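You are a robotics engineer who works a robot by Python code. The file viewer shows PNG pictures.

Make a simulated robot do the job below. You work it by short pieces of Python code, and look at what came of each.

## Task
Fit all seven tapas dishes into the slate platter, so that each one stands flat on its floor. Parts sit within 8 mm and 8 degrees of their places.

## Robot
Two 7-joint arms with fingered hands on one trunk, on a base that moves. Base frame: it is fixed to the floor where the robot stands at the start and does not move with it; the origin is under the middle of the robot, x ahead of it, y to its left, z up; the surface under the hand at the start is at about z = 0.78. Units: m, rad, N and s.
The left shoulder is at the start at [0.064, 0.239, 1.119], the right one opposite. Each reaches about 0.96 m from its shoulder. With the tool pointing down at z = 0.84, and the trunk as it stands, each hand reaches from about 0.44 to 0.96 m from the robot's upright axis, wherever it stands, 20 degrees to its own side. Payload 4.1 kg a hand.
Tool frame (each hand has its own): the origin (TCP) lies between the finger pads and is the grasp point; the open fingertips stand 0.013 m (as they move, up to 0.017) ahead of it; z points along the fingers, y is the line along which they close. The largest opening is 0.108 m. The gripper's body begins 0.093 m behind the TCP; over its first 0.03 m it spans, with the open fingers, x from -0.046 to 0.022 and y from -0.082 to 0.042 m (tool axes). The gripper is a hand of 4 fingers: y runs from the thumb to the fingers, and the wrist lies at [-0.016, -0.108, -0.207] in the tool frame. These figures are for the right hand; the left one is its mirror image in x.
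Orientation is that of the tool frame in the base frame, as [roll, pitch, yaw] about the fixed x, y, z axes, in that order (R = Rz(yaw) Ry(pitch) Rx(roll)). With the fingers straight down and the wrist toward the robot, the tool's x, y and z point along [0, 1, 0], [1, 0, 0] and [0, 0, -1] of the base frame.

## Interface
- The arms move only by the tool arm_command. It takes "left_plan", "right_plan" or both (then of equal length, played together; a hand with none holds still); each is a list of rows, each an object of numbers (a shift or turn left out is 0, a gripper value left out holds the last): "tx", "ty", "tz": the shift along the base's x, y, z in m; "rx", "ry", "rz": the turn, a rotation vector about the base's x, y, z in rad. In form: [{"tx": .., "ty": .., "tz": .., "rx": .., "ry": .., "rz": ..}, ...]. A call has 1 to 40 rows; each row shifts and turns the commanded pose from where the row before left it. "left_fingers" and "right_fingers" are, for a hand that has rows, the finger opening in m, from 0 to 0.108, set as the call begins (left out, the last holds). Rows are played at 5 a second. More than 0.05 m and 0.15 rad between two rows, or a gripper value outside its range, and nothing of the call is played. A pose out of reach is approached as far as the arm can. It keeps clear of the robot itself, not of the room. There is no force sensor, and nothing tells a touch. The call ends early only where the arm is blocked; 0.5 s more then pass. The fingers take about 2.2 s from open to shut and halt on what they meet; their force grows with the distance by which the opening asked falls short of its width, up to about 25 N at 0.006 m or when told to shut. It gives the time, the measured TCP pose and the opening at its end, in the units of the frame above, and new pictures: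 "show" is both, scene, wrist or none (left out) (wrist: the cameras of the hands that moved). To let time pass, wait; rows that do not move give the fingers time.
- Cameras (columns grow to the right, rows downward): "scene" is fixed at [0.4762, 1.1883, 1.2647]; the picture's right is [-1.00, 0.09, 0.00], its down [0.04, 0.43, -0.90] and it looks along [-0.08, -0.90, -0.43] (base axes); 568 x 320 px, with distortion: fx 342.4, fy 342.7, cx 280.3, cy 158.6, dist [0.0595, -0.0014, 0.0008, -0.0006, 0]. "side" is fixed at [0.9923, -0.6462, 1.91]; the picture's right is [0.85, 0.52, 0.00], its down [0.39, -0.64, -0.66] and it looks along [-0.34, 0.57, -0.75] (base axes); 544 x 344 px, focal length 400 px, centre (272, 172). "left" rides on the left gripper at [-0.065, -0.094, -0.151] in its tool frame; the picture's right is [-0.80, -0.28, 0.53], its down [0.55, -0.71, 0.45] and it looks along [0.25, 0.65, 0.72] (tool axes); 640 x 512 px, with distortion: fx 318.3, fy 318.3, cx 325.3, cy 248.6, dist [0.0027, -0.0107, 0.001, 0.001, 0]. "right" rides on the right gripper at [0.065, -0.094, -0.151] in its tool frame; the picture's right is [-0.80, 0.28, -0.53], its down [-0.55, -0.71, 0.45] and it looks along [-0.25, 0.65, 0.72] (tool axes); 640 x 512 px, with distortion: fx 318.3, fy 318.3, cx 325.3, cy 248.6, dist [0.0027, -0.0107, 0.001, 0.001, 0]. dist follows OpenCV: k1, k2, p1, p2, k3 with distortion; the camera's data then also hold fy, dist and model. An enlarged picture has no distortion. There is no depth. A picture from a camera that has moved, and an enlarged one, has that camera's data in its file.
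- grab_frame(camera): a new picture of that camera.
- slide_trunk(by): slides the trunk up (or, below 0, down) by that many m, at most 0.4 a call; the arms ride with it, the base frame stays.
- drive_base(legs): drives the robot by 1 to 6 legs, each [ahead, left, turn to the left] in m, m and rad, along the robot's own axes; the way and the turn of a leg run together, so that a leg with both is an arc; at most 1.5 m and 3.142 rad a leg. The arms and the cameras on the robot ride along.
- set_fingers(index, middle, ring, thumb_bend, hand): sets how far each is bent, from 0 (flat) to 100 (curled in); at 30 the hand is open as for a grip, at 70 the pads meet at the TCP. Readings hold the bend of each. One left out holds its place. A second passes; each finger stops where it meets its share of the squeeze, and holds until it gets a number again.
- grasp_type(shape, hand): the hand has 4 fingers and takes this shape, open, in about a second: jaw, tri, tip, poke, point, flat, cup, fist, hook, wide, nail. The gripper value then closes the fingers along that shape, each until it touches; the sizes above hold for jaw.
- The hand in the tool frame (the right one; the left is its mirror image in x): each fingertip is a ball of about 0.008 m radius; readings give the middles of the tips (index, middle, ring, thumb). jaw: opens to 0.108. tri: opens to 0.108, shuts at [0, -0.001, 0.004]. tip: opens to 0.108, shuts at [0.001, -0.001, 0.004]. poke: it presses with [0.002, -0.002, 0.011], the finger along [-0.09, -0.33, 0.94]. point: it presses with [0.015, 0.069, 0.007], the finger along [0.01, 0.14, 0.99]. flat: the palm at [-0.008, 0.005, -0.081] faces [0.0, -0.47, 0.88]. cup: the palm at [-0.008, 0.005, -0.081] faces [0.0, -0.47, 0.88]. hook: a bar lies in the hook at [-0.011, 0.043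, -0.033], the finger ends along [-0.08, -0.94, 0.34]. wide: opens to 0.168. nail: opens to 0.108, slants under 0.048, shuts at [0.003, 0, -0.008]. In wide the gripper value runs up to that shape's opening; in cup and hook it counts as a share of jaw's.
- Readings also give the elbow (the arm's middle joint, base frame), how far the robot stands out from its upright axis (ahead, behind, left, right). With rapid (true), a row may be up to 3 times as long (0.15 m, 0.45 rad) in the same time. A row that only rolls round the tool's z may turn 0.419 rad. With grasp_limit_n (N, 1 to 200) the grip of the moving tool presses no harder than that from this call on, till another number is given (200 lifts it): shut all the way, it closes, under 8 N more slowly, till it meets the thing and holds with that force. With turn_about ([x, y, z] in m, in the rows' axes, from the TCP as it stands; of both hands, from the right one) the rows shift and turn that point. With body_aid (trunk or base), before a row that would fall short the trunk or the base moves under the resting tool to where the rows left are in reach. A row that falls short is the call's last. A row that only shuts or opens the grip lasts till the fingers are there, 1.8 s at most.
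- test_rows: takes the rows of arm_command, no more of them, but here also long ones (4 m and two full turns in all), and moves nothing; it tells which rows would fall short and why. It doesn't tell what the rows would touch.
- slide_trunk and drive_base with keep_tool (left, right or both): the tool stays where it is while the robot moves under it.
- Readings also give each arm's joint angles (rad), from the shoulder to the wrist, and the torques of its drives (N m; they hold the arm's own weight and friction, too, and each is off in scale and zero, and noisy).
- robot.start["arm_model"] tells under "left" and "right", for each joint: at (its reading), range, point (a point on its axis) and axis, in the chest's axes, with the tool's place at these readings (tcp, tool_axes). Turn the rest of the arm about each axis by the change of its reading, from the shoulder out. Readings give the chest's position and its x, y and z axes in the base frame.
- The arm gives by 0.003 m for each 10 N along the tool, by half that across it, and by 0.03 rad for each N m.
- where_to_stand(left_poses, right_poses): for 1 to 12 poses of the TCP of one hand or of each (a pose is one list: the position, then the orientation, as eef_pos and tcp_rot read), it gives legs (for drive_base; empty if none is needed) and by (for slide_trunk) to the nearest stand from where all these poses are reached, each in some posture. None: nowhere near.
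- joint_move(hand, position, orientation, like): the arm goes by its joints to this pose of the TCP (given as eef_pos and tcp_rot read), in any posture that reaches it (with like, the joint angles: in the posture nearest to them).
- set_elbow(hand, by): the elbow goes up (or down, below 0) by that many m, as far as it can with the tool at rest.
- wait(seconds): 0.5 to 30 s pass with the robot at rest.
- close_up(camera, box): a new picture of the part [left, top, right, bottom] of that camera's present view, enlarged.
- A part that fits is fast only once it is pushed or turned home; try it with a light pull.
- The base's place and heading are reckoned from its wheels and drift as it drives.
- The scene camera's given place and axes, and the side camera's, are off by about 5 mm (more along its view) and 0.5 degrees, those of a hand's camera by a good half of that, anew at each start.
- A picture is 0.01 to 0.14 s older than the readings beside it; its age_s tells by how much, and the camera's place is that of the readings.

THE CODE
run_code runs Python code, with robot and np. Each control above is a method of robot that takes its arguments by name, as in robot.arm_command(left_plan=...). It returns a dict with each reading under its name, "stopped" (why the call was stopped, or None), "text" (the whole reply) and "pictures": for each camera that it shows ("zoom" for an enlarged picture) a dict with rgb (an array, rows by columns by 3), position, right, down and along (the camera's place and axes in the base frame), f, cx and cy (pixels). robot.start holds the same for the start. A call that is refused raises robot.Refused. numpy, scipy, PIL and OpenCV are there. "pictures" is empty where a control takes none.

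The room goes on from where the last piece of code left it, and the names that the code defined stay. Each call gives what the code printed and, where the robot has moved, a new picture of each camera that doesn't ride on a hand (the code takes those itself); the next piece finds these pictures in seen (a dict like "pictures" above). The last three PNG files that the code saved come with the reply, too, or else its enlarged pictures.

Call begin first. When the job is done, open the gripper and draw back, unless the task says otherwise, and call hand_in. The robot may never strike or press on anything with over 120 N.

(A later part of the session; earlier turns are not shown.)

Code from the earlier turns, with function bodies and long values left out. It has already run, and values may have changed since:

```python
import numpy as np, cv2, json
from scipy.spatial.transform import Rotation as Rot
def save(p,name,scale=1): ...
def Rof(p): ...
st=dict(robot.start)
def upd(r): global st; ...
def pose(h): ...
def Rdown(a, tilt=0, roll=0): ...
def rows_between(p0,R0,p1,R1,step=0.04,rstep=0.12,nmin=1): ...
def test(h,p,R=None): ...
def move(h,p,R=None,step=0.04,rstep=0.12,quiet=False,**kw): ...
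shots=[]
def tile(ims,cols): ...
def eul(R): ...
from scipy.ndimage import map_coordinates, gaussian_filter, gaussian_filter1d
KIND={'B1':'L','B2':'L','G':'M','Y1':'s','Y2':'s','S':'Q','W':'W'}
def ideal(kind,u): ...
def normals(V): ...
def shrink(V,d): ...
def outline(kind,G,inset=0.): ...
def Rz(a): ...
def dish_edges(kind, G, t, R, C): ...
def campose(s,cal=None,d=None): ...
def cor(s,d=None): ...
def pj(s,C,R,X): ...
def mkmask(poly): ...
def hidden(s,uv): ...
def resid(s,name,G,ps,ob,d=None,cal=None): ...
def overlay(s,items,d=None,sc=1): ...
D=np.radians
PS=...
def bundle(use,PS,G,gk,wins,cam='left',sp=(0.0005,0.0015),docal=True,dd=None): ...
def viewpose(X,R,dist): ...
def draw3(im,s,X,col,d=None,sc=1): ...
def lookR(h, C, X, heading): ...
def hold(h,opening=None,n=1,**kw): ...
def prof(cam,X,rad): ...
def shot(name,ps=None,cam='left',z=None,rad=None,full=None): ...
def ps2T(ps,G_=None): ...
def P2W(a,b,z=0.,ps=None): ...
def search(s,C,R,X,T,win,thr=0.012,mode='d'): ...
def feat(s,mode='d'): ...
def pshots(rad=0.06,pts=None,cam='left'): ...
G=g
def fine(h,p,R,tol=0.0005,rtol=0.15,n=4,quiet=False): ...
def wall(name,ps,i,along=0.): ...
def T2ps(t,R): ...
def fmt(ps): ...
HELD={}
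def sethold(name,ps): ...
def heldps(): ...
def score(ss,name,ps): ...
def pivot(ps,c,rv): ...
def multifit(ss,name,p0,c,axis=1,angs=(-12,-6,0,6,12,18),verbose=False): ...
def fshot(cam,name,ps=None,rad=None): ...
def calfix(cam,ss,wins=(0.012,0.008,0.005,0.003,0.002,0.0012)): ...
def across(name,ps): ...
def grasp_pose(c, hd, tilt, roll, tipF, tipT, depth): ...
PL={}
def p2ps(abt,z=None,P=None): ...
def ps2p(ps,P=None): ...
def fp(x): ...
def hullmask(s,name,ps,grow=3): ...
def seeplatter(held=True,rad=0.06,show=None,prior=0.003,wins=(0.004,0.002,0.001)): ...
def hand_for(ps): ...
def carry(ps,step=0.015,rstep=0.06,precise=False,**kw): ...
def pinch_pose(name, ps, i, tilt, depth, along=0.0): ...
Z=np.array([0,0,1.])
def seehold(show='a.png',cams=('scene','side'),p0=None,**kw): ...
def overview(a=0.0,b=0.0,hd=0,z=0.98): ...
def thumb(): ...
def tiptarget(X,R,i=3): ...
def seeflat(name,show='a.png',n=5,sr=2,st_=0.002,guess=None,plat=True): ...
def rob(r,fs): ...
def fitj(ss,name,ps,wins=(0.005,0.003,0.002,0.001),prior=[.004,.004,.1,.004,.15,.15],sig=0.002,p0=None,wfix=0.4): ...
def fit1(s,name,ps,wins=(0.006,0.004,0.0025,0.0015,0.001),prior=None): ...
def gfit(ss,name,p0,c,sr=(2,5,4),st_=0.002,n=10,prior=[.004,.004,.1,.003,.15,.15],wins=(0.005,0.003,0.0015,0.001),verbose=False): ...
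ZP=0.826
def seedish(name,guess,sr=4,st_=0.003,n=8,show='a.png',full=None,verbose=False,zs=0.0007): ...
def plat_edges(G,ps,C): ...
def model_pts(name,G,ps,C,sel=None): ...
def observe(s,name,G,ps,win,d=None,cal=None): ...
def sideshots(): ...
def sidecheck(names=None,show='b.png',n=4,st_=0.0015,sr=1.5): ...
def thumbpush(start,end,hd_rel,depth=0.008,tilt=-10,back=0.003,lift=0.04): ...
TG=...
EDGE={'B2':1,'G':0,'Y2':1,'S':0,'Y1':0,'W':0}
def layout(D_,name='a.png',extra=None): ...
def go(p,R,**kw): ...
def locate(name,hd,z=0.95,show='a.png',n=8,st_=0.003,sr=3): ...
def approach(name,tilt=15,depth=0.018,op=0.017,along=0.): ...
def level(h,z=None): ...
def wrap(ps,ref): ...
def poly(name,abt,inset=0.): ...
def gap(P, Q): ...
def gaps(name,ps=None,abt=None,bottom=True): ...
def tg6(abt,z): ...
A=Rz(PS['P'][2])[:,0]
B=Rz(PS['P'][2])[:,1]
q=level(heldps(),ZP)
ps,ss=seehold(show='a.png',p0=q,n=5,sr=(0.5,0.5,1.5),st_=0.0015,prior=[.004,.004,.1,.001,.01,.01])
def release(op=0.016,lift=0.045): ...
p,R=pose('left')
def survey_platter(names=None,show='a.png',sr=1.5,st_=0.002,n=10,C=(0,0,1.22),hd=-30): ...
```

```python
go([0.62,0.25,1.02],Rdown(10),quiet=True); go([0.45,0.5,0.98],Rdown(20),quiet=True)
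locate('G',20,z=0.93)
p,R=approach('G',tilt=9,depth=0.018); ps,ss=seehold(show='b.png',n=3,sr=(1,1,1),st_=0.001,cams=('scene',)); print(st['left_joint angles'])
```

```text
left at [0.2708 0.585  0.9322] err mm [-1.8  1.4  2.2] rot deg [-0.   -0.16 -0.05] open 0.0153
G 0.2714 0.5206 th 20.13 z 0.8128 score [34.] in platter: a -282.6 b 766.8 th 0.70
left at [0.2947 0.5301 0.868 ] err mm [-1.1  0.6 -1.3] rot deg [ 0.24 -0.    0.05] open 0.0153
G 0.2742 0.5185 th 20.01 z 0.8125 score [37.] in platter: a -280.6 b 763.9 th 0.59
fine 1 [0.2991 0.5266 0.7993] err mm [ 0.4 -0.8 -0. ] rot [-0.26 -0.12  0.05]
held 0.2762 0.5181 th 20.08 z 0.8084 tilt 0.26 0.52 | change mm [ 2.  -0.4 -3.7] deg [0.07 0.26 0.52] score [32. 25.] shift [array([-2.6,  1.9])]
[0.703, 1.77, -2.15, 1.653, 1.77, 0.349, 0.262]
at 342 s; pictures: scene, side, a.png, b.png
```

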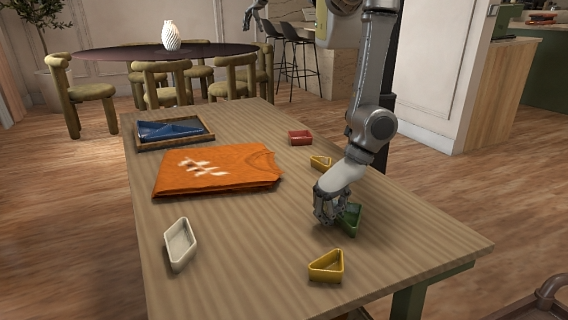

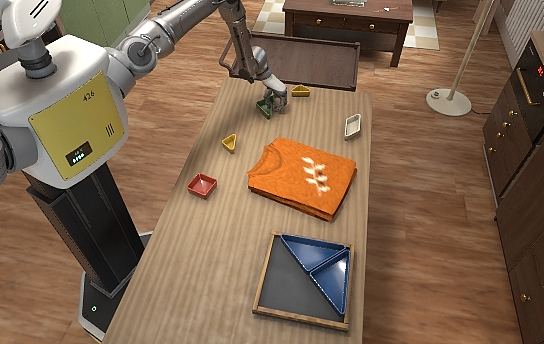

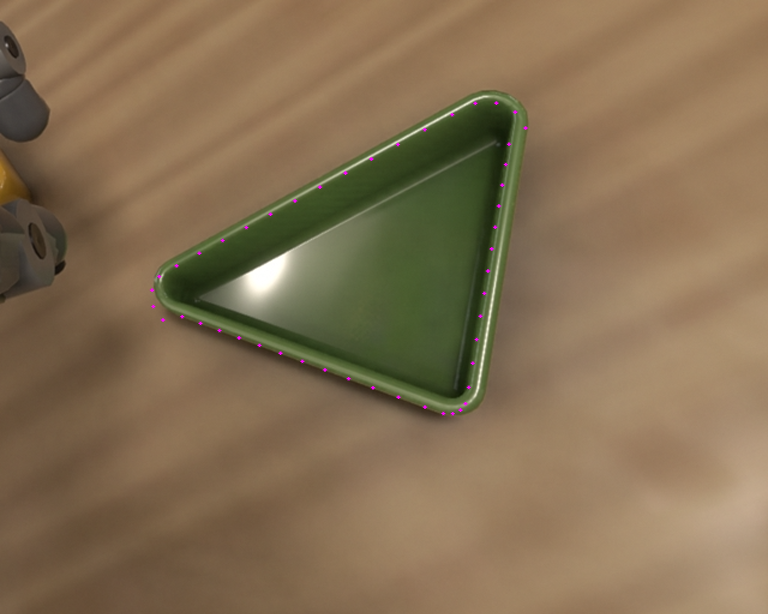

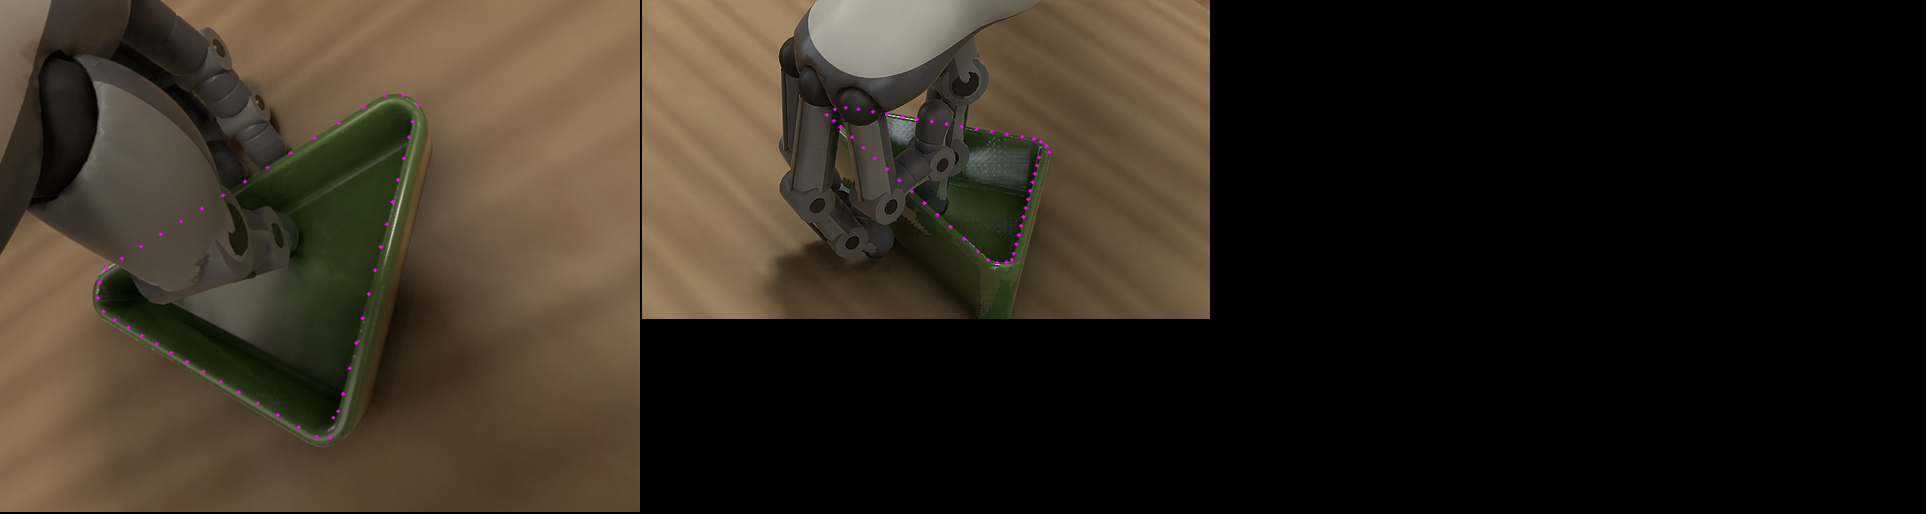

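```python
COL={'B1':'b','B2':'b','G':'g','Y1':'y','Y2':'y','S':'r','W':'w'}
def feat1(s,c):
    key='_C'+c
    if key not in s:
        im=gaussian_filter(s['rgb'].astype(np.float32),(0.9,0.9,0)); r,g,b=im[...,0],im[...,1],im[...,2]
        s[key]={'b':lambda:(b-r)/(b+r+25)*2,'g':lambda:(g-r)/(g+r+25)*3+(g-b)/(g+b+25),'y':lambda:(r+g-2*b)/(r+g+2*b+50)*2,'r':lambda:(r-g)/(r+g+25)*2,'w':lambda:np.log(g+b+30),'l':lambda:np.log(r+g+b+30)}[c]().astype(np.float32)
    return s[key]
def search2(s,C,R,X,T,sg,col,win,thr=0.01):
    uv=pj(s,C,R,X); t=pj(s,C,R,X+T*1e-3)-uv; t/=np.linalg.norm(t,axis=1)[:,None]; n=np.c_[-t[:,1],t[:,0]]   # outward for a counter-clockwise outline seen from above
    ppm=s['f']/((X-C)@R[2]); wpx=max(2.5,float(np.median(ppm))*win); sm=max(1.2,float(np.median(ppm))*0.00025*2)
    o=np.arange(-np.ceil(wpx)-4,np.ceil(wpx)+4.01,0.5); H,W=s['rgb'].shape[:2]; gs=[]
    for Fm in(feat1(s,col),feat1(s,'l')):
        prof=0
        for k in(-3,0,3):
            Q=uv[:,None]+n[:,None]*o[None,:,None]+t[:,None]*k
            prof=prof+cv2.remap(Fm,Q[...,0].astype(np.float32),Q[...,1].astype(np.float32),cv2.INTER_LINEAR,borderMode=cv2.BORDER_REPLICATE)/3
        gs.append(gaussian_filter1d(prof,sm,axis=1,order=1)*2)
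    g=np.where(sg[:,None]>0,np.maximum(-gs[0],0),np.maximum(gs[1],-0.4*gs[1]))
    gw=g*np.exp(-0.5*(o/wpx)**2)[None]
    pk=np.zeros_like(g,bool); pk[:,1:-1]=(g[:,1:-1]>=g[:,:-2])&(g[:,1:-1]>g[:,2:]); pk[:,np.abs(o)>wpx]=False
    j=np.argmax(gw*pk,1); i=np.arange(len(j)); j2=np.clip(j,1,len(o)-2)
    a,b,c=g[i,j2-1],g[i,j2],g[i,j2+1]; off=o[j2]+0.25*(a-c)/np.minimum(a-2*b+c,-1e-9)
    e=uv+n*off[:,None]
    ok=pk[i,j]&(b>thr)&(uv[:,0]>wpx)&(uv[:,0]<W-wpx)&(uv[:,1]>wpx)&(uv[:,1]<H-wpx)&~hidden(s,uv)
    return e,n,ppm,ok,b
_obs=observe
def observe(s,name,G,ps,win,d=None,cal=None):
    if name=='P': return _obs(s,name,G,ps,win,d,cal)
    C,R=campose(s,cal,d); X,T,sel=model_pts(name,G,ps,C)
    e,n,ppm,ok,b=search2(s,C,R,X,T,sel[1],COL[name],win)
    if 'occ' in s:
        uv=np.clip(pj(s,C,R,X),0,np.array(s['rgb'].shape[1::-1])-1).astype(int)
        for nm,m in s['occ'].items():
            if nm!=name: ok&=m[uv[:,1],uv[:,0]]==0
    return dict(sel=(sel[0][ok],sel[1][ok]),e=e[ok],n=n[ok],ppm=ppm[ok],b=b[ok])
def sc1(s,name,ps,d=None):
    o=observe(s,name,G,ps,0.001,d); r=resid(s,name,G,ps,o,d)
    return (np.exp(-(r/0.5)**2)*np.minimum(1,o['b']/0.06)**0.5).sum() if len(r) else 0
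_fitj=fitj
def fitj(ss,name,ps,**kw):
    p,scs,ds=_fitj(ss,name,ps,**kw); return p,[sc1(s,name,p,d) for s,d in zip(ss,ds)],ds
Gs=[s for s in shots if s['tag'] in('G',)][-2:]+[ss[0]]; ims=[]
for s in Gs:
    q,scs,ds=gfit([s],'G',np.array([0.273,0.5195,D(20),0.812]),None,sr=(0,0,2),st_=0.003,n=6,prior=[.01,.01,.2,0.001],wins=(0.006,0.003,0.0015,0.001),verbose=True); ims.append(overlay(s,[('G',q)])); print()
save(tile(ims,3),'a.png')
```

```text
0.2756 0.5188 th 20.11 z 0.8118 [44.]
    0.2756 0.5188 th 20.12 z 0.8118 [44.]
    0.2756 0.5187 th 20.11 z 0.8118 [43.]
    0.2739 0.5150 th 20.11 z 0.8116 [38.]
    0.2739 0.5150 th 20.12 z 0.8116 [38.]

    0.2742 0.5185 th 19.97 z 0.8124 [38.]
    0.2742 0.5185 th 19.97 z 0.8124 [38.]
    0.2742 0.5185 th 19.97 z 0.8124 [38.]
    0.2729 0.5188 th 18.35 z 0.8118 [18.]
    0.2652 0.5203 th 20.83 z 0.8120 [10.]

    0.2749 0.5179 th 19.79 z 0.8114 [37.]
    0.2749 0.5179 th 19.80 z 0.8114 [37.]
    0.2749 0.5179 th 19.79 z 0.8114 [37.]
    0.2749 0.5179 th 19.80 z 0.8114 [37.]
    0.2703 0.5176 th 21.31 z 0.8117 [14.]
at 342 s; pictures: a.png
```

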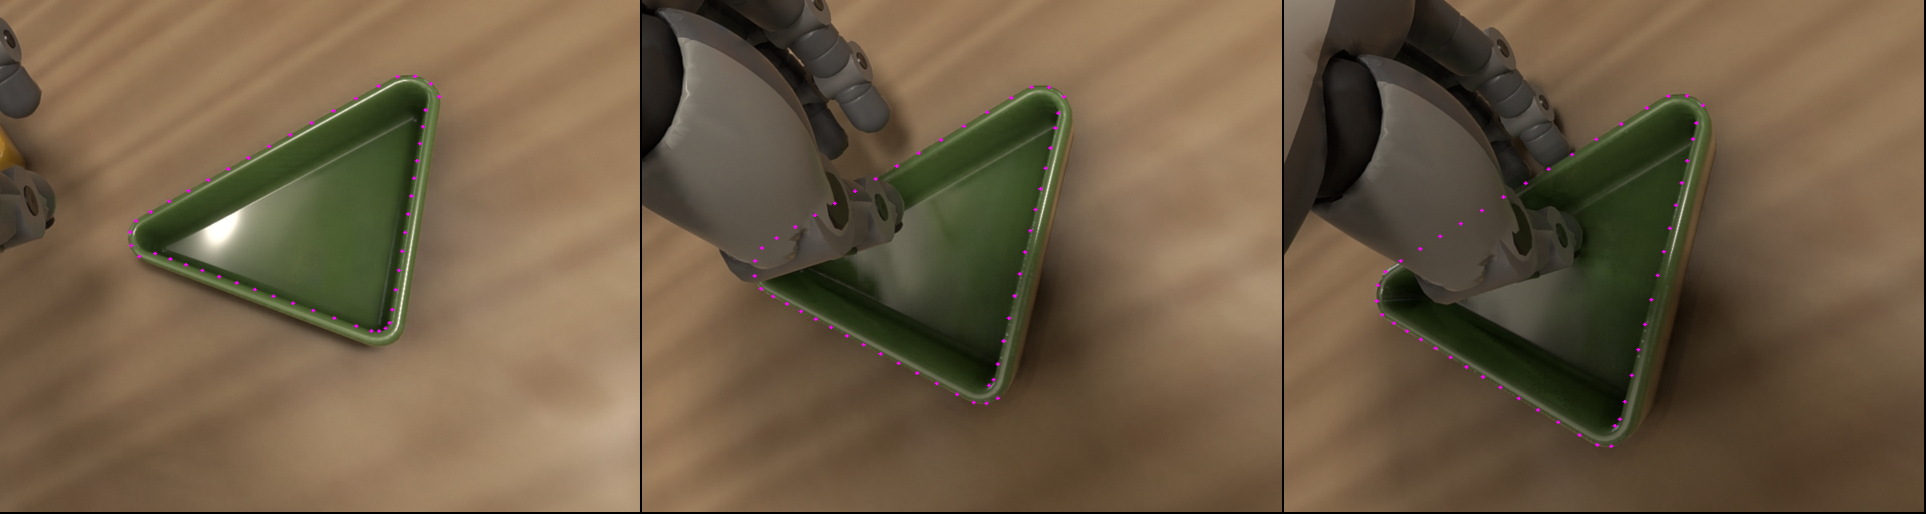

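```python
PS['G']=q[:3].copy(); sethold('G',q)
hold('left',0.0,3); print(st['left_opening'],st['left_fingertips'])
p,R=pose('left'); move('left',p+Z*0.015,R,step=0.003); hold('left',None,3)
ps,ss=seehold(show='a.png',n=12,sr=(3,5,4),st_=0.001,cams=('scene',),verbose=True); print(st['left_fingertips'])
upd(robot.wait(seconds=6))
ps,ss=seehold(show='b.png',n=5,sr=(2,2,2),st_=0.001,cams=('scene',)); print(st['left_fingertips'])
```

```text
0.0001 [[-0.0078, 0.0076, 0.0041], [0.0157, 0.0055, 0.0044], [0.0272, -0.0069, -0.0651], [-0.0012, -0.0085, 0.0032]]
left at [0.2989 0.5252 0.8148] err mm [-0.1 -1.2  0.5] rot deg [0.05 0.02 0.17] open 0.0001
    0.2762 0.5174 th 24.50 z 0.8273 tilt 0.38 -0.20 [38. 40.]
    0.2761 0.5174 th 24.49 z 0.8273 tilt 0.37 -0.23 [38. 40.]
    0.2762 0.5174 th 24.49 z 0.8273 tilt 0.38 -0.21 [38. 40.]
    0.2762 0.5174 th 24.49 z 0.8273 tilt 0.38 -0.20 [38. 40.]
    0.2761 0.5174 th 24.49 z 0.8273 tilt 0.36 -0.25 [38. 40.]
held 0.2762 0.5174 th 24.50 z 0.8273 tilt 0.38 -0.20 | change mm [1.6 0.9 0.6] deg [ 4.53  0.38 -0.08] score [38. 40.] shift [array([-0.1, -0. ])]
[[-0.0099, 0.0076, 0.0041], [0.0123, 0.0057, 0.0028], [0.0274, -0.0049, -0.0701], [-0.0012, -0.0085, 0.0032]]
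held 0.2762 0.5161 th 28.61 z 0.8271 tilt -1.05 -0.79 | change mm [ 0.  -1.3 -0.1] deg [ 4.12 -1.44 -0.59] score [38. 30.] shift [array([-0.1, -0.1])]
[[-0.0047, 0.0074, 0.0037], [0.0085, 0.0055, 0.0032], [0.0274, -0.0049, -0.0701], [-0.0012, -0.0085, 0.0032]]
at 352 s; pictures: scene, side, a.png, b.png
```

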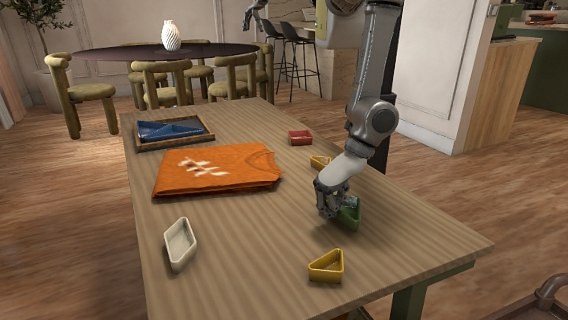

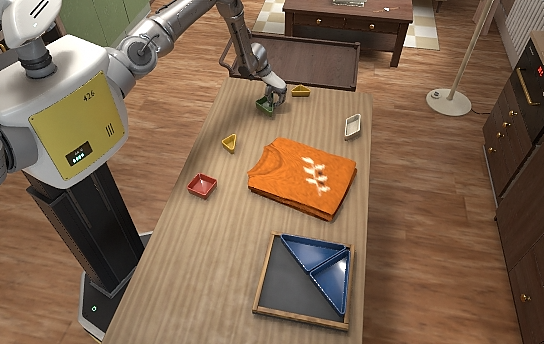

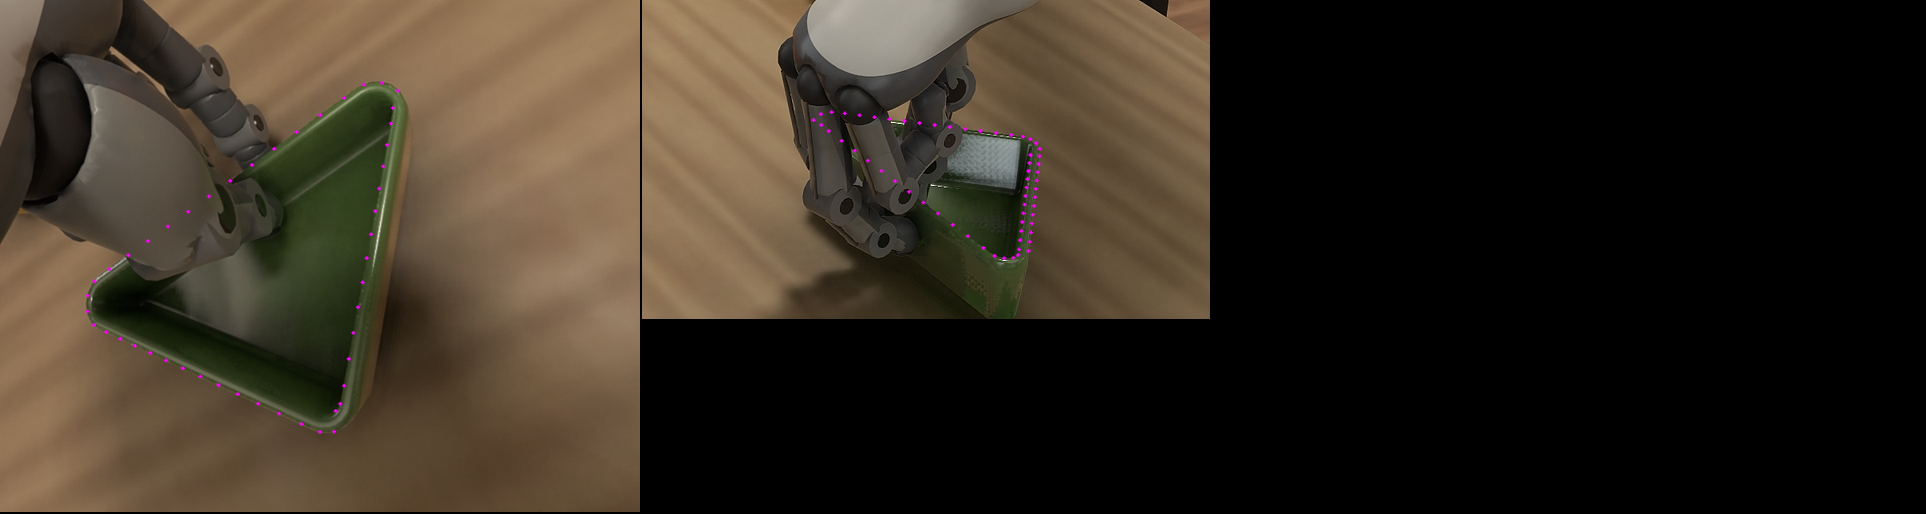

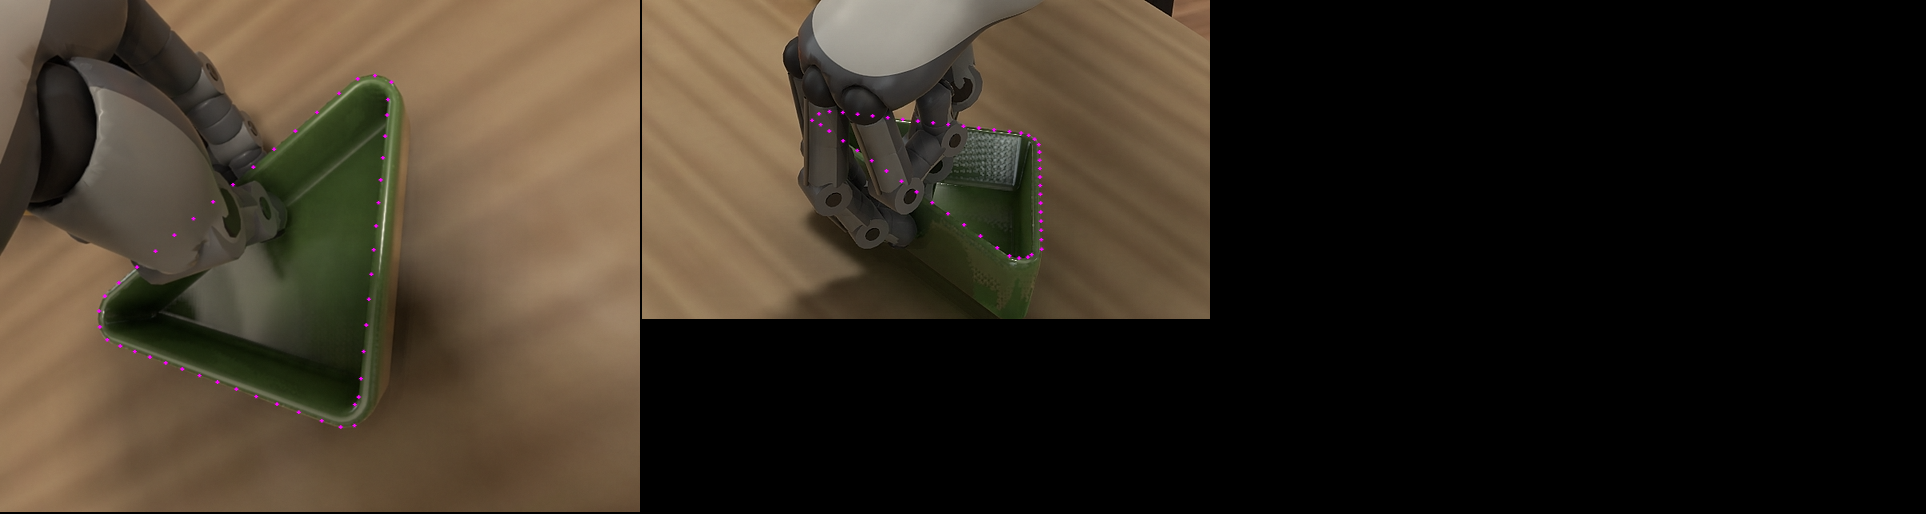

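```python
def quick():
    name=HELD['name']; pp=heldps(); s=shot(name,pp); s['tag']='held'
    ps,scs,ds=gfit([s],name,pp,pose('left')[0],sr=(1,1,3),st_=0.0005,n=4); sethold(name,ps); return ps,scs[0]
def watch(n,dt=0.5):
    for i in range(n):
        upd(robot.wait(seconds=dt)); ps,sc_=quick(); f=np.array(st['left_fingertips'])*1000
        print(st['clock'],fmt(ps),round(sc_),f[0].round(0),f[1].round(0),f[3].round(0))
p,R=pose('left'); move('left',p-Z*0.007,R,step=0.003)
watch(6)
print('lighter'); hold('left',0.0,3,grasp_limit_n=14); watch(6)
```

```text
left at [0.2991 0.5277 0.809 ] err mm [0.3 2.4 1.4] rot deg [0. 0. 0.] open 0.0001
353.5 0.2756 0.5186 th 18.72 z 0.8232 tilt -7.11 -4.14 30 [-11.   6.   3.] [12.  7.  3.] [-1. -8.  3.]
354.0 0.2779 0.5198 th 19.76 z 0.8215 tilt -4.70 2.21 38 [-11.   6.   3.] [12.  7.  3.] [-1. -8.  3.]
354.5 0.2778 0.5207 th 17.56 z 0.8210 tilt -5.80 1.90 34 [-9.  7.  3.] [7. 7. 4.] [-1. -8.  3.]
355.0 0.2783 0.5198 th 18.82 z 0.8214 tilt -4.74 2.83 36 [-9.  6.  4.] [6. 7. 5.] [-1. -8.  3.]
355.5 0.2790 0.5169 th 25.36 z 0.8220 tilt -0.41 3.19 38 [-10.   7.   4.] [15.  4.  4.] [-1. -8.  3.]
356.0 0.2783 0.5187 th 21.14 z 0.8215 tilt -4.52 2.52 38 [-8.  7.  3.] [7. 7. 4.] [-1. -8.  3.]
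lighter
357.6 0.2769 0.5191 th 20.67 z 0.8196 tilt -4.90 -1.18 34 [-10.   7.   4.] [9. 7. 4.] [ -1. -10.   4.]
358.1 0.2768 0.5190 th 20.70 z 0.8194 tilt -4.64 -1.59 35 [-10.   7.   4.] [9. 7. 4.] [ -1. -10.   4.]
358.6 0.2767 0.5189 th 20.54 z 0.8193 tilt -4.47 -1.73 35 [-10.   7.   4.] [9. 7. 4.] [ -1. -10.   4.]
359.2 0.2768 0.5190 th 20.56 z 0.8197 tilt -4.54 -1.44 35 [-10.   7.   4.] [9. 7. 4.] [ -1. -10.   4.]
359.7 0.2767 0.5189 th 20.53 z 0.8197 tilt -4.53 -1.43 36 [-10.   7.   4.] [9. 7. 4.] [ -1. -10.   4.]
360.2 0.2769 0.5187 th 21.32 z 0.8196 tilt -4.52 -1.47 35 [-9.  7.  4.] [9. 7. 4.] [ -1. -10.   4.]
at 360 s; pictures: scene, side, 747_zoom.png, 750_zoom.png, 753_zoom.png
```

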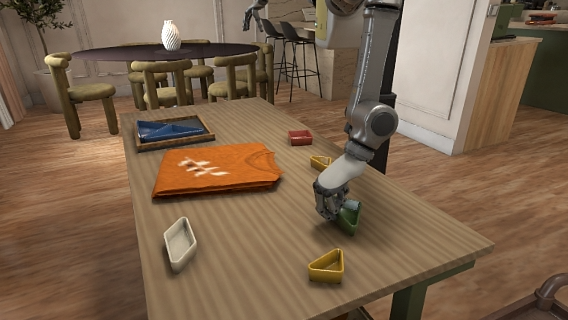

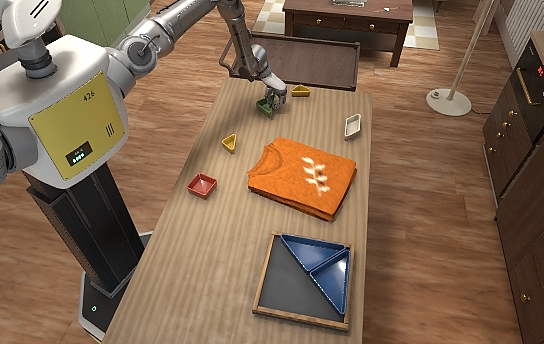

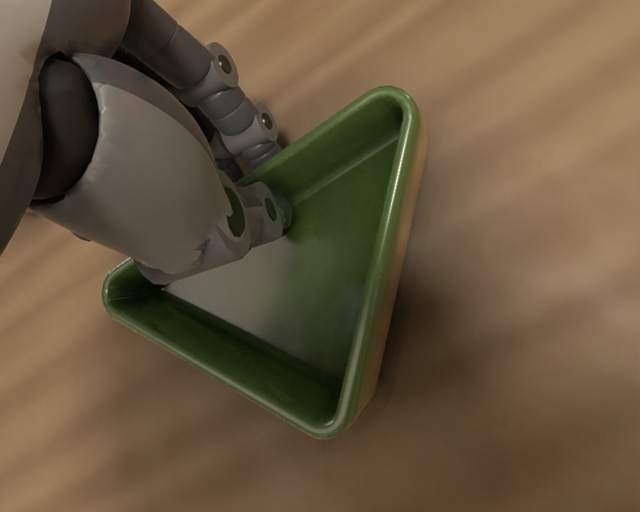

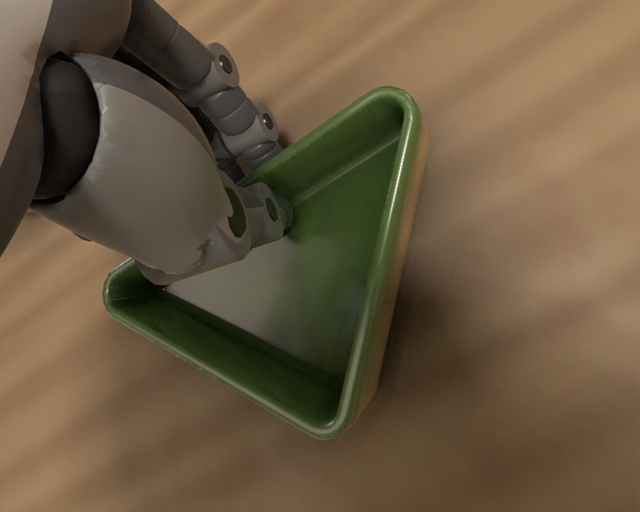

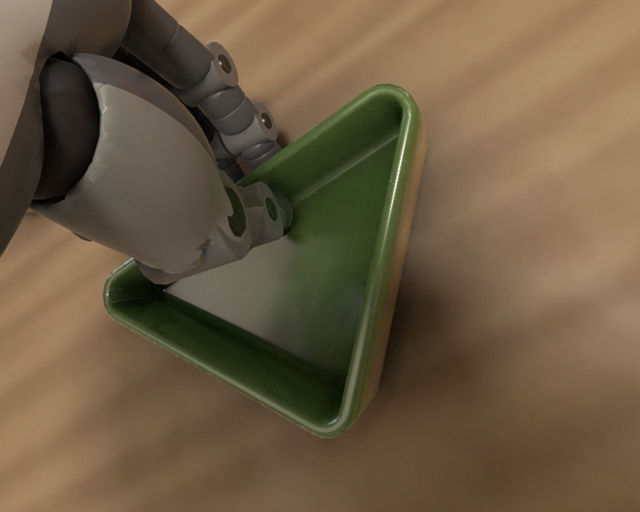

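```python
carry(level(heldps(),0.828),step=0.003,rstep=0.02); ps,sc_=quick(); print(fmt(ps),sc_); h0=dict(HELD)
p,R=pose('left')
for d in(0.03,0,0.03,0): move('left',p+np.array([0,-d,0]),R,step=0.015,quiet=True)
upd(robot.wait(seconds=5)); ps,sc_=quick(); print(fmt(ps),sc_)
def slip(h0): return np.linalg.norm(HELD['t']-h0['t'])*1000,np.degrees(Rot.from_matrix(HELD['R']@h0['R'].T).magnitude())
print('slip',slip(h0))
def transit(name,off,z=0.885,via=None):
    h=level(heldps(),z); carry(h,step=0.008)
    tgt=wrap(np.r_[p2ps(off,z),0,0],h[2]); mid=(h+tgt)/2
    if via is not None: mid[:2]=via
    for q in(mid,tgt):
        t=test('left',*hand_for(q))
        if not t.startswith('every'): raise RuntimeError(t[:300])
        h0=dict(HELD); carry(q,step=0.015,rstep=0.06); ps,sc_=quick(); print(fmt(ps),round(sc_),'slip',np.round(slip(h0),1),st['left_joint angles'])
        if sc_<15: raise RuntimeError('dish not seen in hand')
if slip(h0)[0]<1.5 and slip(h0)[1]<2.5:
    offG=np.array(TG['G'])+[0.008,0.008,0]
    transit('G',offG,via=(0.60,0.20))
    ps,ss=seehold(show='a.png',n=3,sr=(1,1,1),st_=0.001); print(fp(ps2p(ps))); gaps('G',ps)
```

```text
left at [0.2992 0.5269 0.8154] err mm [ 0.6 -1.3 -1.3] rot deg [-0.19 -0.2   0.1 ] open 0.0
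0.2759 0.5189 th 22.02 z 0.8267 tilt 0.05 -1.08 37.28977280045841
0.2766 0.5199 th 23.54 z 0.8253 tilt 1.54 -2.53 37.106748832782436
slip (np.float64(2.546837656952814), np.float64(2.6907996383469195))
at 371 s; pictures: scene, side, 757_zoom.png, 764_zoom.png
```

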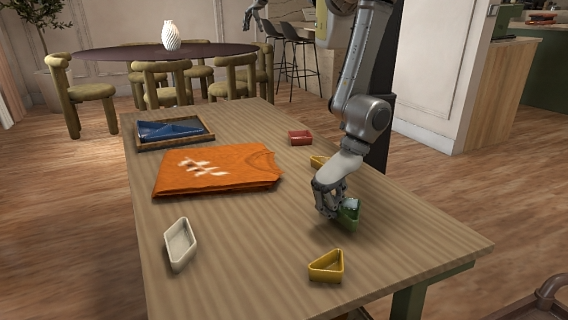

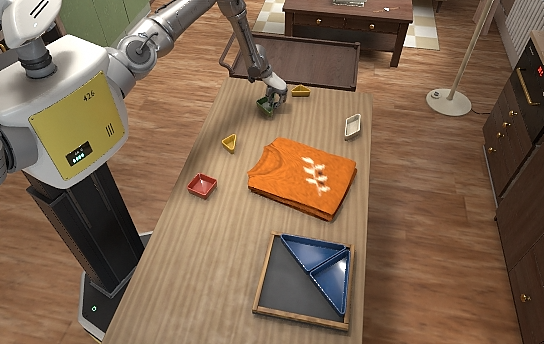

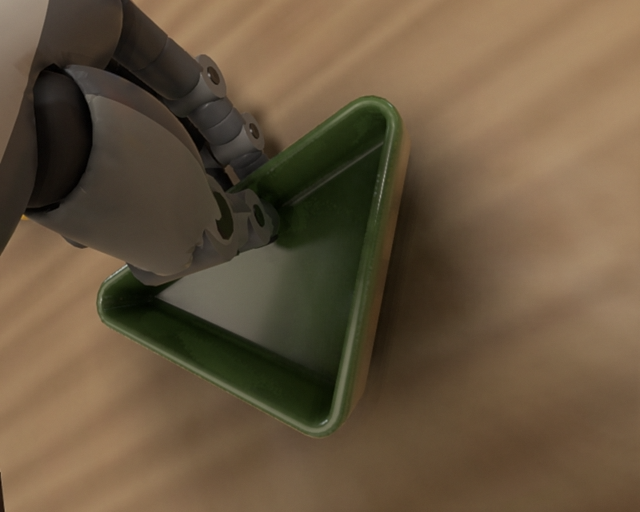

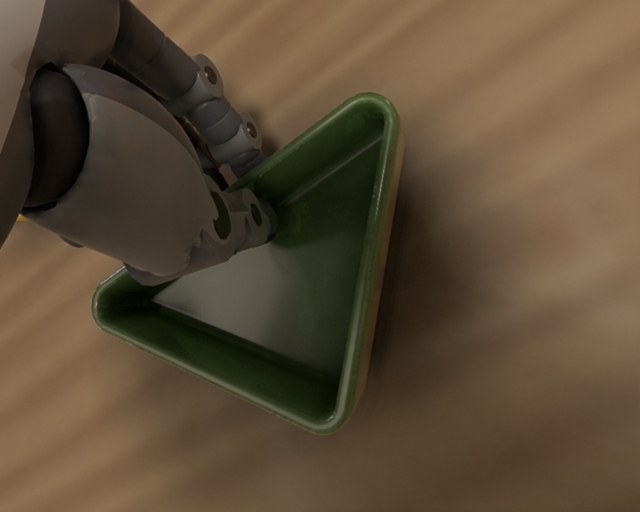

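```python
def inhand(name=None):
    name=HELD['name']; ps=heldps(); w,hd=wall(name,ps,EDGE[name]); t,Rd=ps2T(ps); p,R=pose('left'); N=normals(ideal(KIND[name],G['u']))[EDGE[name]]; n=Rd@np.r_[N,0]
    f=p+np.array(st['left_fingertips'])@R.T; tl=np.degrees(np.arcsin(-R[:,1]@Rd[:,2]))
    return 'depths idx %.1f mid %.1f thumb %.1f | rim over tcp %.1f | lean %.1f | along %.1f'%(*(((w-f[[0,1,3]])@Rd[:,2])*1000),(w-p)@Rd[:,2]*1000,tl,(p-w)@np.cross(Rd[:,2],n)*1000)
print(inhand())
for i in range(3):
    upd(robot.wait(seconds=5)); ps,sc_=quick(); print(fmt(ps),round(sc_),inhand())
```

```text
depths idx 15.8 mid 13.9 thumb 11.2 | rim over tcp 10.1 | lean 12.7 | along -3.4
0.2763 0.5203 th 22.41 z 0.8254 tilt 1.16 -2.33 37 depths idx 15.8 mid 14.3 thumb 11.4 | rim over tcp 10.1 | lean 12.6 | along -3.5
0.2763 0.5204 th 22.36 z 0.8253 tilt 1.08 -2.23 38 depths idx 15.7 mid 14.2 thumb 11.3 | rim over tcp 10.0 | lean 12.5 | along -3.5
0.2762 0.5208 th 21.95 z 0.8249 tilt 0.29 -2.64 37 depths idx 15.6 mid 13.9 thumb 10.9 | rim over tcp 9.7 | lean 12.9 | along -3.5
at 386 s; pictures: scene, side, 768_zoom.png, 771_zoom.png, 774_zoom.png
```

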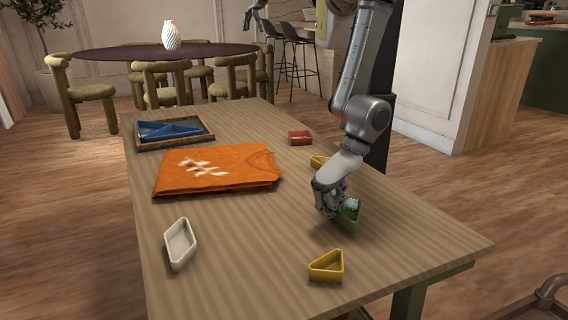

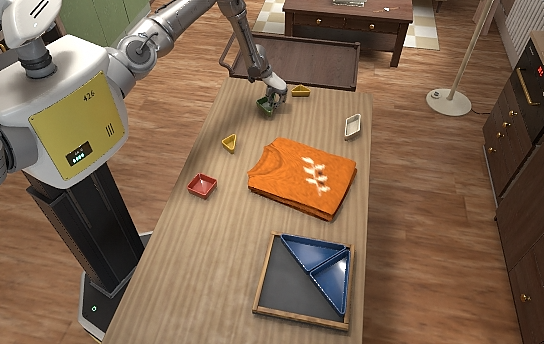

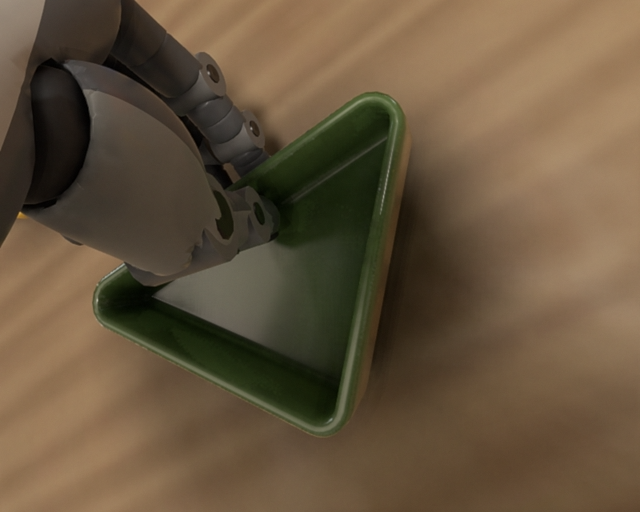

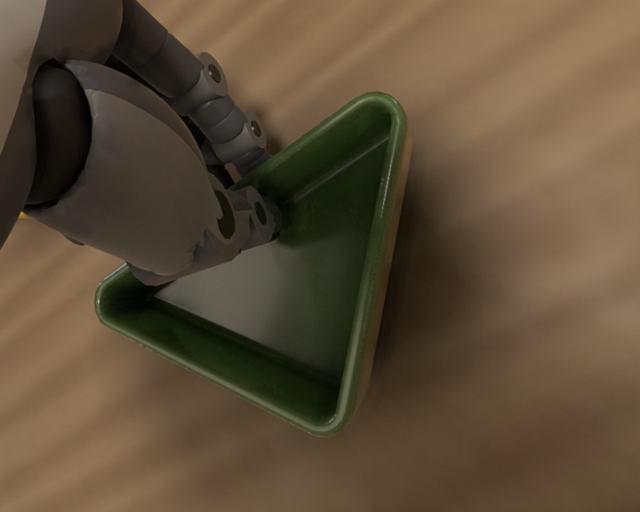

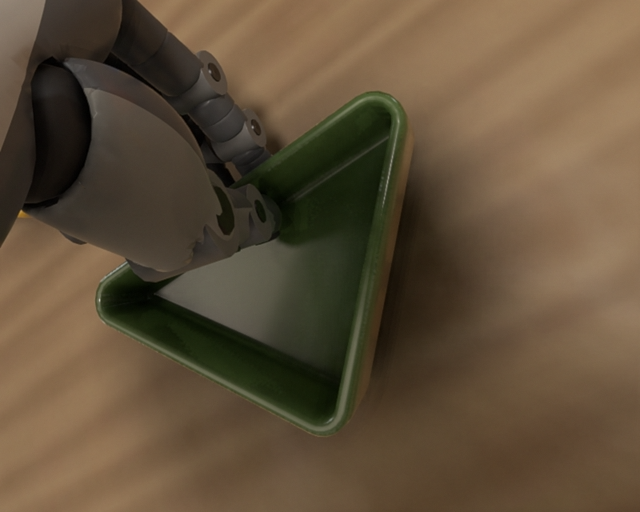

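```python
offG=np.array(TG['G'])+[0.008,0.008,0]
transit('G',offG,via=(0.60,0.20))
ps,ss=seehold(show='a.png',n=3,sr=(1,1,1),st_=0.001); print(fp(ps2p(ps)),inhand()); gaps('G',ps)
```

```text
left at [0.299  0.5277 0.8744] err mm [-0.4  1.4 -0.9] rot deg [-0.19 -0.25 -0.19] open 0.0
Traceback (most recent call last):
  File "code73", line 3, in <module>
    transit('G',offG,via=(0.60,0.20))
    ~~~~~~~^^^^^^^^^^^^^^^^^^^^^^^^^^
  File "code71", line 14, in transit
    if not t.startswith('every'): raise RuntimeError(t[:300])
                                  ^^^^^^^^^^^^^^^^^^^^^^^^^^^
RuntimeError: left hand would fall short: row 4, 5, 6, 7, 8, 9, 10, 11, 12 (row 4: joint 1, 5 at its end (1 is at the shoulder); short by 0.038 m and 0.035 rad; another posture of the arm reaches the last pose; with body_aid the robot looks for a place from which the rows are in reach)
left fingertips at the last
at 388 s; pictures: scene, side
```

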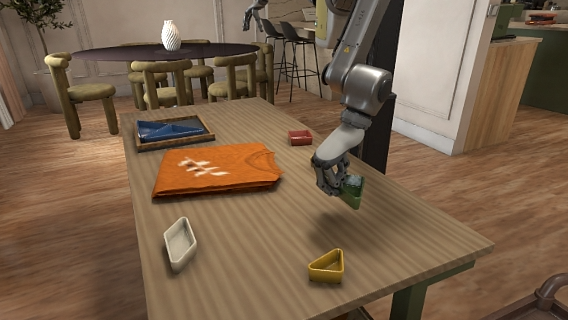

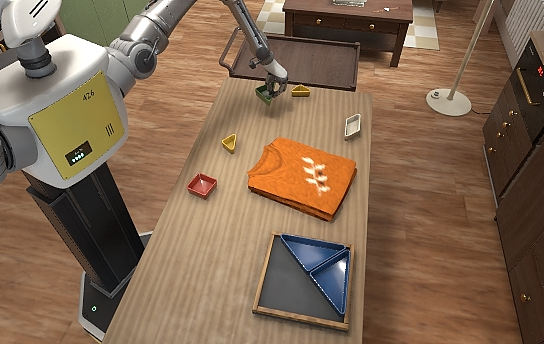

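```python
print(st['left_joint angles'])
def testpath(wps):
    p0,R0=pose('left'); rows=[]
    for p,R in wps:
        rows+=rows_between(p0,R0,p,R,0.1,0.3); p0,R0=np.array(p),R
    return robot.test_rows(left_plan=rows)['text'].split('\n')[0][:170]
h=level(heldps(),0.885); tgt=wrap(np.r_[p2ps(offG,0.885),0,0],h[2])
def wp(x,y,th,z=0.885): return np.array([x,y,D(th),z,0,0])
for path in([wp(0.45,0.48,20),wp(0.6,0.25,10),wp(0.68,0.0,20),tgt],[wp(0.45,0.48,0),wp(0.6,0.25,-10),wp(0.68,0.0,20),tgt],[wp(0.45,0.48,-20),wp(0.6,0.25,-20),wp(0.68,0.0,10),tgt],[wp(0.45,0.5,50),wp(0.6,0.25,50),tgt]):
    print([testpath([hand_for(q) for q in path[:i+1]])[:90] for i in range(len(path))])
```

```text
[0.199, 1.972, -1.374, 1.744, 2.431, -0.021, -0.424]
['left hand would fall short: row 1, 2 (row 1: joint 1 at its end (1 is at the shoulder); sh', 'left hand would fall short: row 1, 2, 3, 4, 5 (row 1: joint 1 at its end (1 is at the shou', 'left hand would fall short: row 1, 2, 3, 4, 5, 6, 7, 8 (row 1: joint 1 at its end (1 is at', 'left hand would fall short: row 1, 2, 3, 4, 5, 6, 7, 8, 9, 10, 11 (row 1: joint 1 at its e']
['left hand would fall short: row 1, 2 (row 1: joint 1 at its end (1 is at the shoulder); sh', 'left hand would fall short: row 1, 2, 3, 4, 5 (row 1: joint 1 at its end (1 is at the shou', 'left hand would fall short: row 1, 2, 3, 4, 5, 6, 7, 8 (row 1: joint 1 at its end (1 is at', 'left hand would fall short: row 1, 2, 3, 4, 5, 6, 7, 8, 9, 10, 11 (row 1: joint 1 at its e']
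['every row is in reach', 'every row is in reach', 'every row is in reach', 'every row is in reach']
['left hand would fall short: row 1, 2 (row 1: joint 1 at its end (1 is at the shoulder); sh', 'left hand would fall short: row 1, 2, 3, 4, 5 (row 1: joint 1 at its end (1 is at the shou', 'left hand would fall short: row 1, 2, 3, 4, 5, 6, 7, 8, 9, 10 (row 1: joint 1 at its end (']
at 388 s; pictures: scene, side
```

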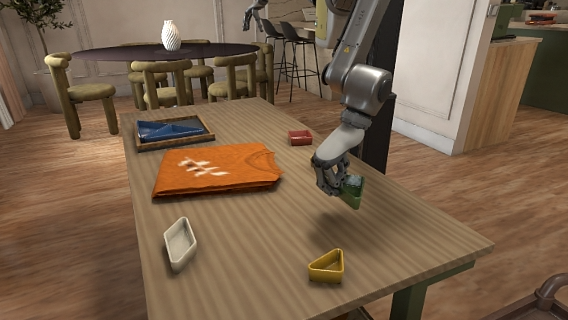

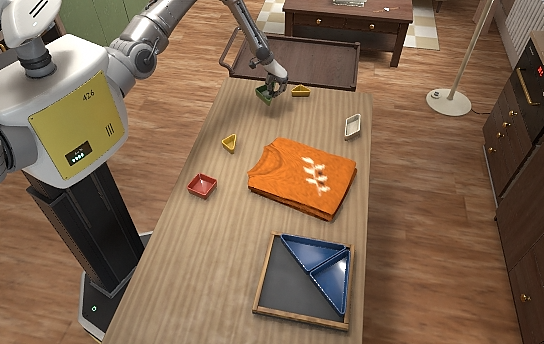

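```python
def follow(path,step=0.012,rstep=0.05):
    for q in path:
        t=test('left',*hand_for(q))
        if not t.startswith('every'): raise RuntimeError(t[:300])
        h0=dict(HELD); carry(q,step=step,rstep=rstep); ps,sc_=quick(); print('  ',fmt(ps),round(sc_),'slip',np.round(slip(h0),1),st['left_joint angles'])
        if sc_<15: raise RuntimeError('dish not seen in hand')
follow([wp(0.45,0.48,-20),wp(0.6,0.25,-20),wp(0.68,0.0,10),tgt])
ps,ss=seehold(show='a.png',n=3,sr=(1,1,1),st_=0.001); print(fp(ps2p(ps)),inhand()); gaps('G',ps)
```

```text
left at [0.4714 0.4684 0.8771] err mm [ 0.4 -0.2  1.8] rot deg [ 0.07 -0.21  0.51] open 0.0
   0.4495 0.4756 th -19.35 z 0.8885 tilt -0.03 0.22 37 slip [4.4 0.5] [0.009, 1.731, -0.689, 1.621, 1.997, -0.494, -0.651]
left at [0.6197 0.2406 0.8736] err mm [-2.2 -1.9 -0.1] rot deg [ 0.2   0.15 -0.15] open 0.0
   0.5980 0.2515 th -19.84 z 0.8836 tilt 0.16 0.62 39 slip [3.7 0.5] [0.38, 1.368, -0.784, 1.897, 1.068, -0.846, 0.298]
left at [0.7039 0.0032 0.8764] err mm [-0.4  1.9  1.1] rot deg [ 0.11  0.24 -0.08] open 0.0
   0.6803 0.0000 th 9.97 z 0.8868 tilt 0.24 -0.21 37 slip [2.1 0.4] [0.667, 0.796, -0.897, 1.857, 0.592, -1.484, 1.138]
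left at [ 0.7596 -0.1822  0.8725] err mm [-0.1 -2.  -2. ] rot deg [-0.08 -0.46 -0.19] open 0.0
   0.7473 -0.2042 th 64.27 z 0.8835 tilt -0.33 0.09 34 slip [1.5 0.2] [0.929, 0.204, -0.906, 1.269, 0.485, -1.908, 2.0]
held 0.7473 -0.2043 th 64.18 z 0.8835 tilt -0.52 -0.10 | change mm [-0.  -0.   0.1] deg [-0.08 -0.19 -0.19] score [34. 30. 31.] shift [array([-1.3,  0.4]), array([ 0.9, -0.2])]
a -74.8 b -75.1 th 44.76 depths idx 16.9 mid 15.1 thumb 12.3 | rim over tcp 11.1 | lean 12.5 | along -1.4
  gaps mm {'near': 7.6, 'right': 6.8} bottom over slate 57.0..58.2
at 408 s; pictures: scene, side, a.png
```

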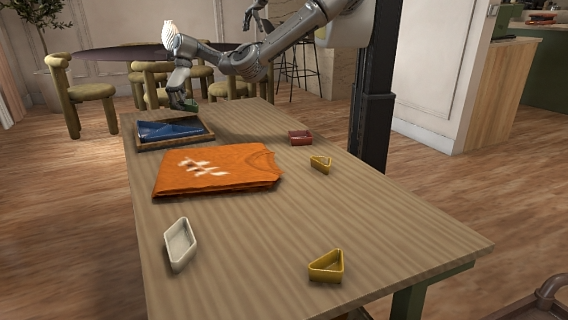

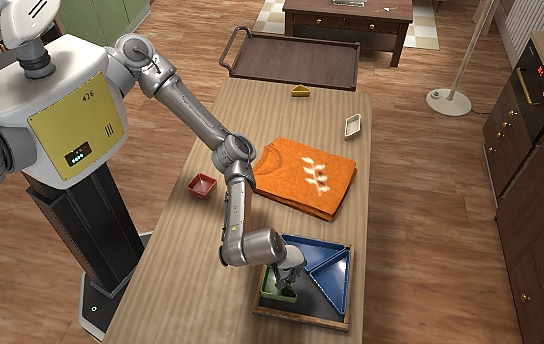

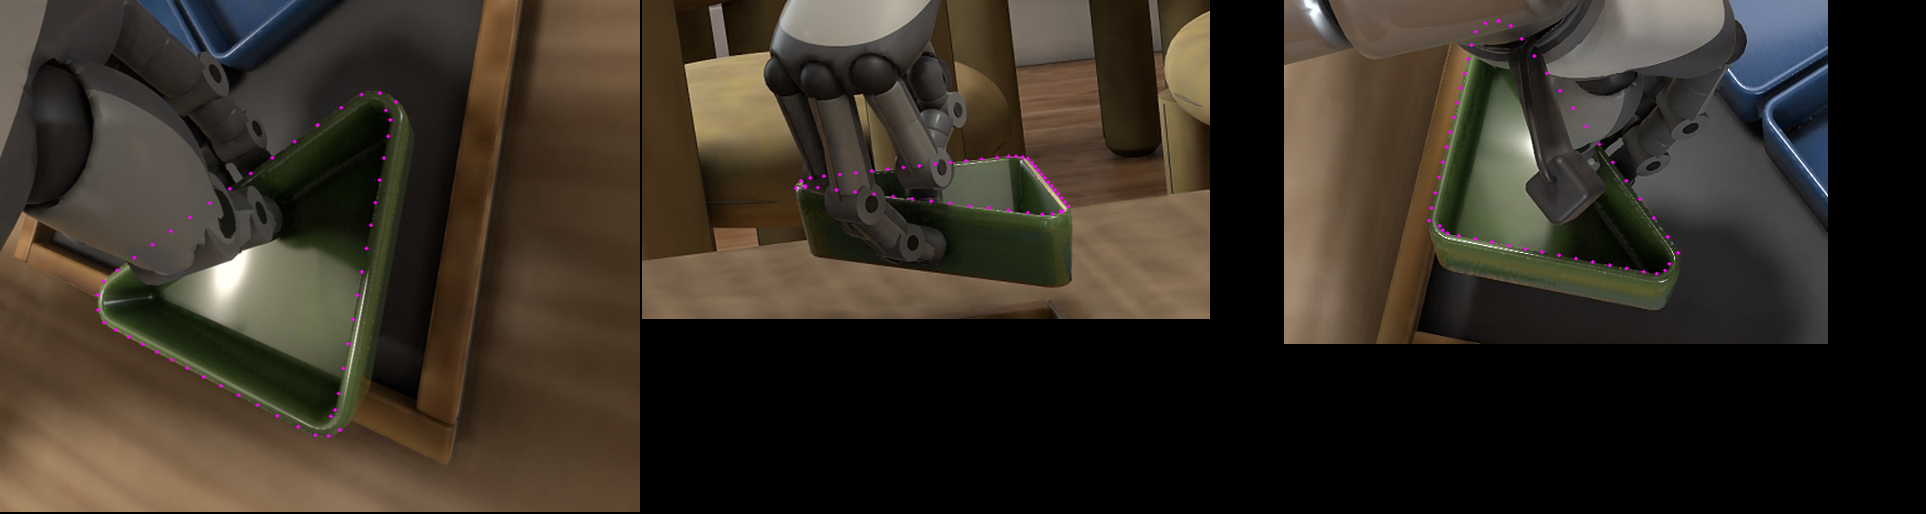

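```python
seen_=set(); TT=[]; RR=[]
for s in shots:
    if s['cam']=='left' and 'tcp' in s and tuple(s['position']) not in seen_:
        seen_.add(tuple(s['position'])); p,R=s['tcp']; TT.append(R.T@(s['position']-p)); RR.append(Rot.from_matrix(R.T@Rof(s).T))
TT=np.array(TT); Rm=Rot.concatenate(RR).mean(); print(len(TT),TT.mean(0),TT.std(0)*1000,np.degrees(np.std([(Rm.inv()*r).as_rotvec() for r in RR],0)))
MT=TT.mean(0); MR=Rm.as_matrix()
def campose_tcp():
    p=robot.grab_frame(camera='left')['pictures']['left']; R=Rof(p).T@MR.T; return p['position']-R@MT,R
# open-loop accuracy of small moves, judged by the camera's pose
pc,Rc_=campose_tcp()
for d in([0,0,0.003],[0.003,0,0],[0,0.003,0],[-0.003,0,0],[0,-0.003,0],[0,0,-0.003],[0.001,0,0],[-0.001,0,0]):
    r0=pose('left')[0]; upd(robot.arm_command(left_plan=[dict(tx=float(d[0]),ty=float(d[1]),tz=float(d[2]))])); p2,R2=campose_tcp()
    print(np.array(d)*1000,'camera',((p2-pc)*1000).round(1),'reading',((pose('left')[0]-r0)*1000).round(1)); pc=p2
```

```text
83 [-0.06544416 -0.09296579 -0.1509473 ] [0.99128835 0.77306438 0.87997712] [0.08023206 0.0739498  0.08738415]
[0. 0. 3.] camera [1.6 0.1 4.3] reading [ 1.2 -0.1  3.1]
[3. 0. 0.] camera [ 1.6  0.1 -0.5] reading [2.1 0.  0.6]
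[0. 3. 0.] camera [ 1.8  3.2 -0.3] reading [ 0.8  3.2 -0.8]
[-3.  0.  0.] camera [-4.7 -0.6  0.2] reading [-3.9  0.3  1.1]
[ 0. -3.  0.] camera [-0.1 -3.3  0.8] reading [ 0.1 -3.4 -0.4]
[ 0.  0. -3.] camera [-0.5  1.9 -3.8] reading [-0.5  0.8 -3.4]
[1. 0. 0.] camera [ 1.8 -1.5  0.9] reading [ 1.4 -0.4  1.7]
[-1.  0.  0.] camera [-1.4  2.2  0.2] reading [-2.4  1.  -0.6]
at 414 s; pictures: scene, side
```

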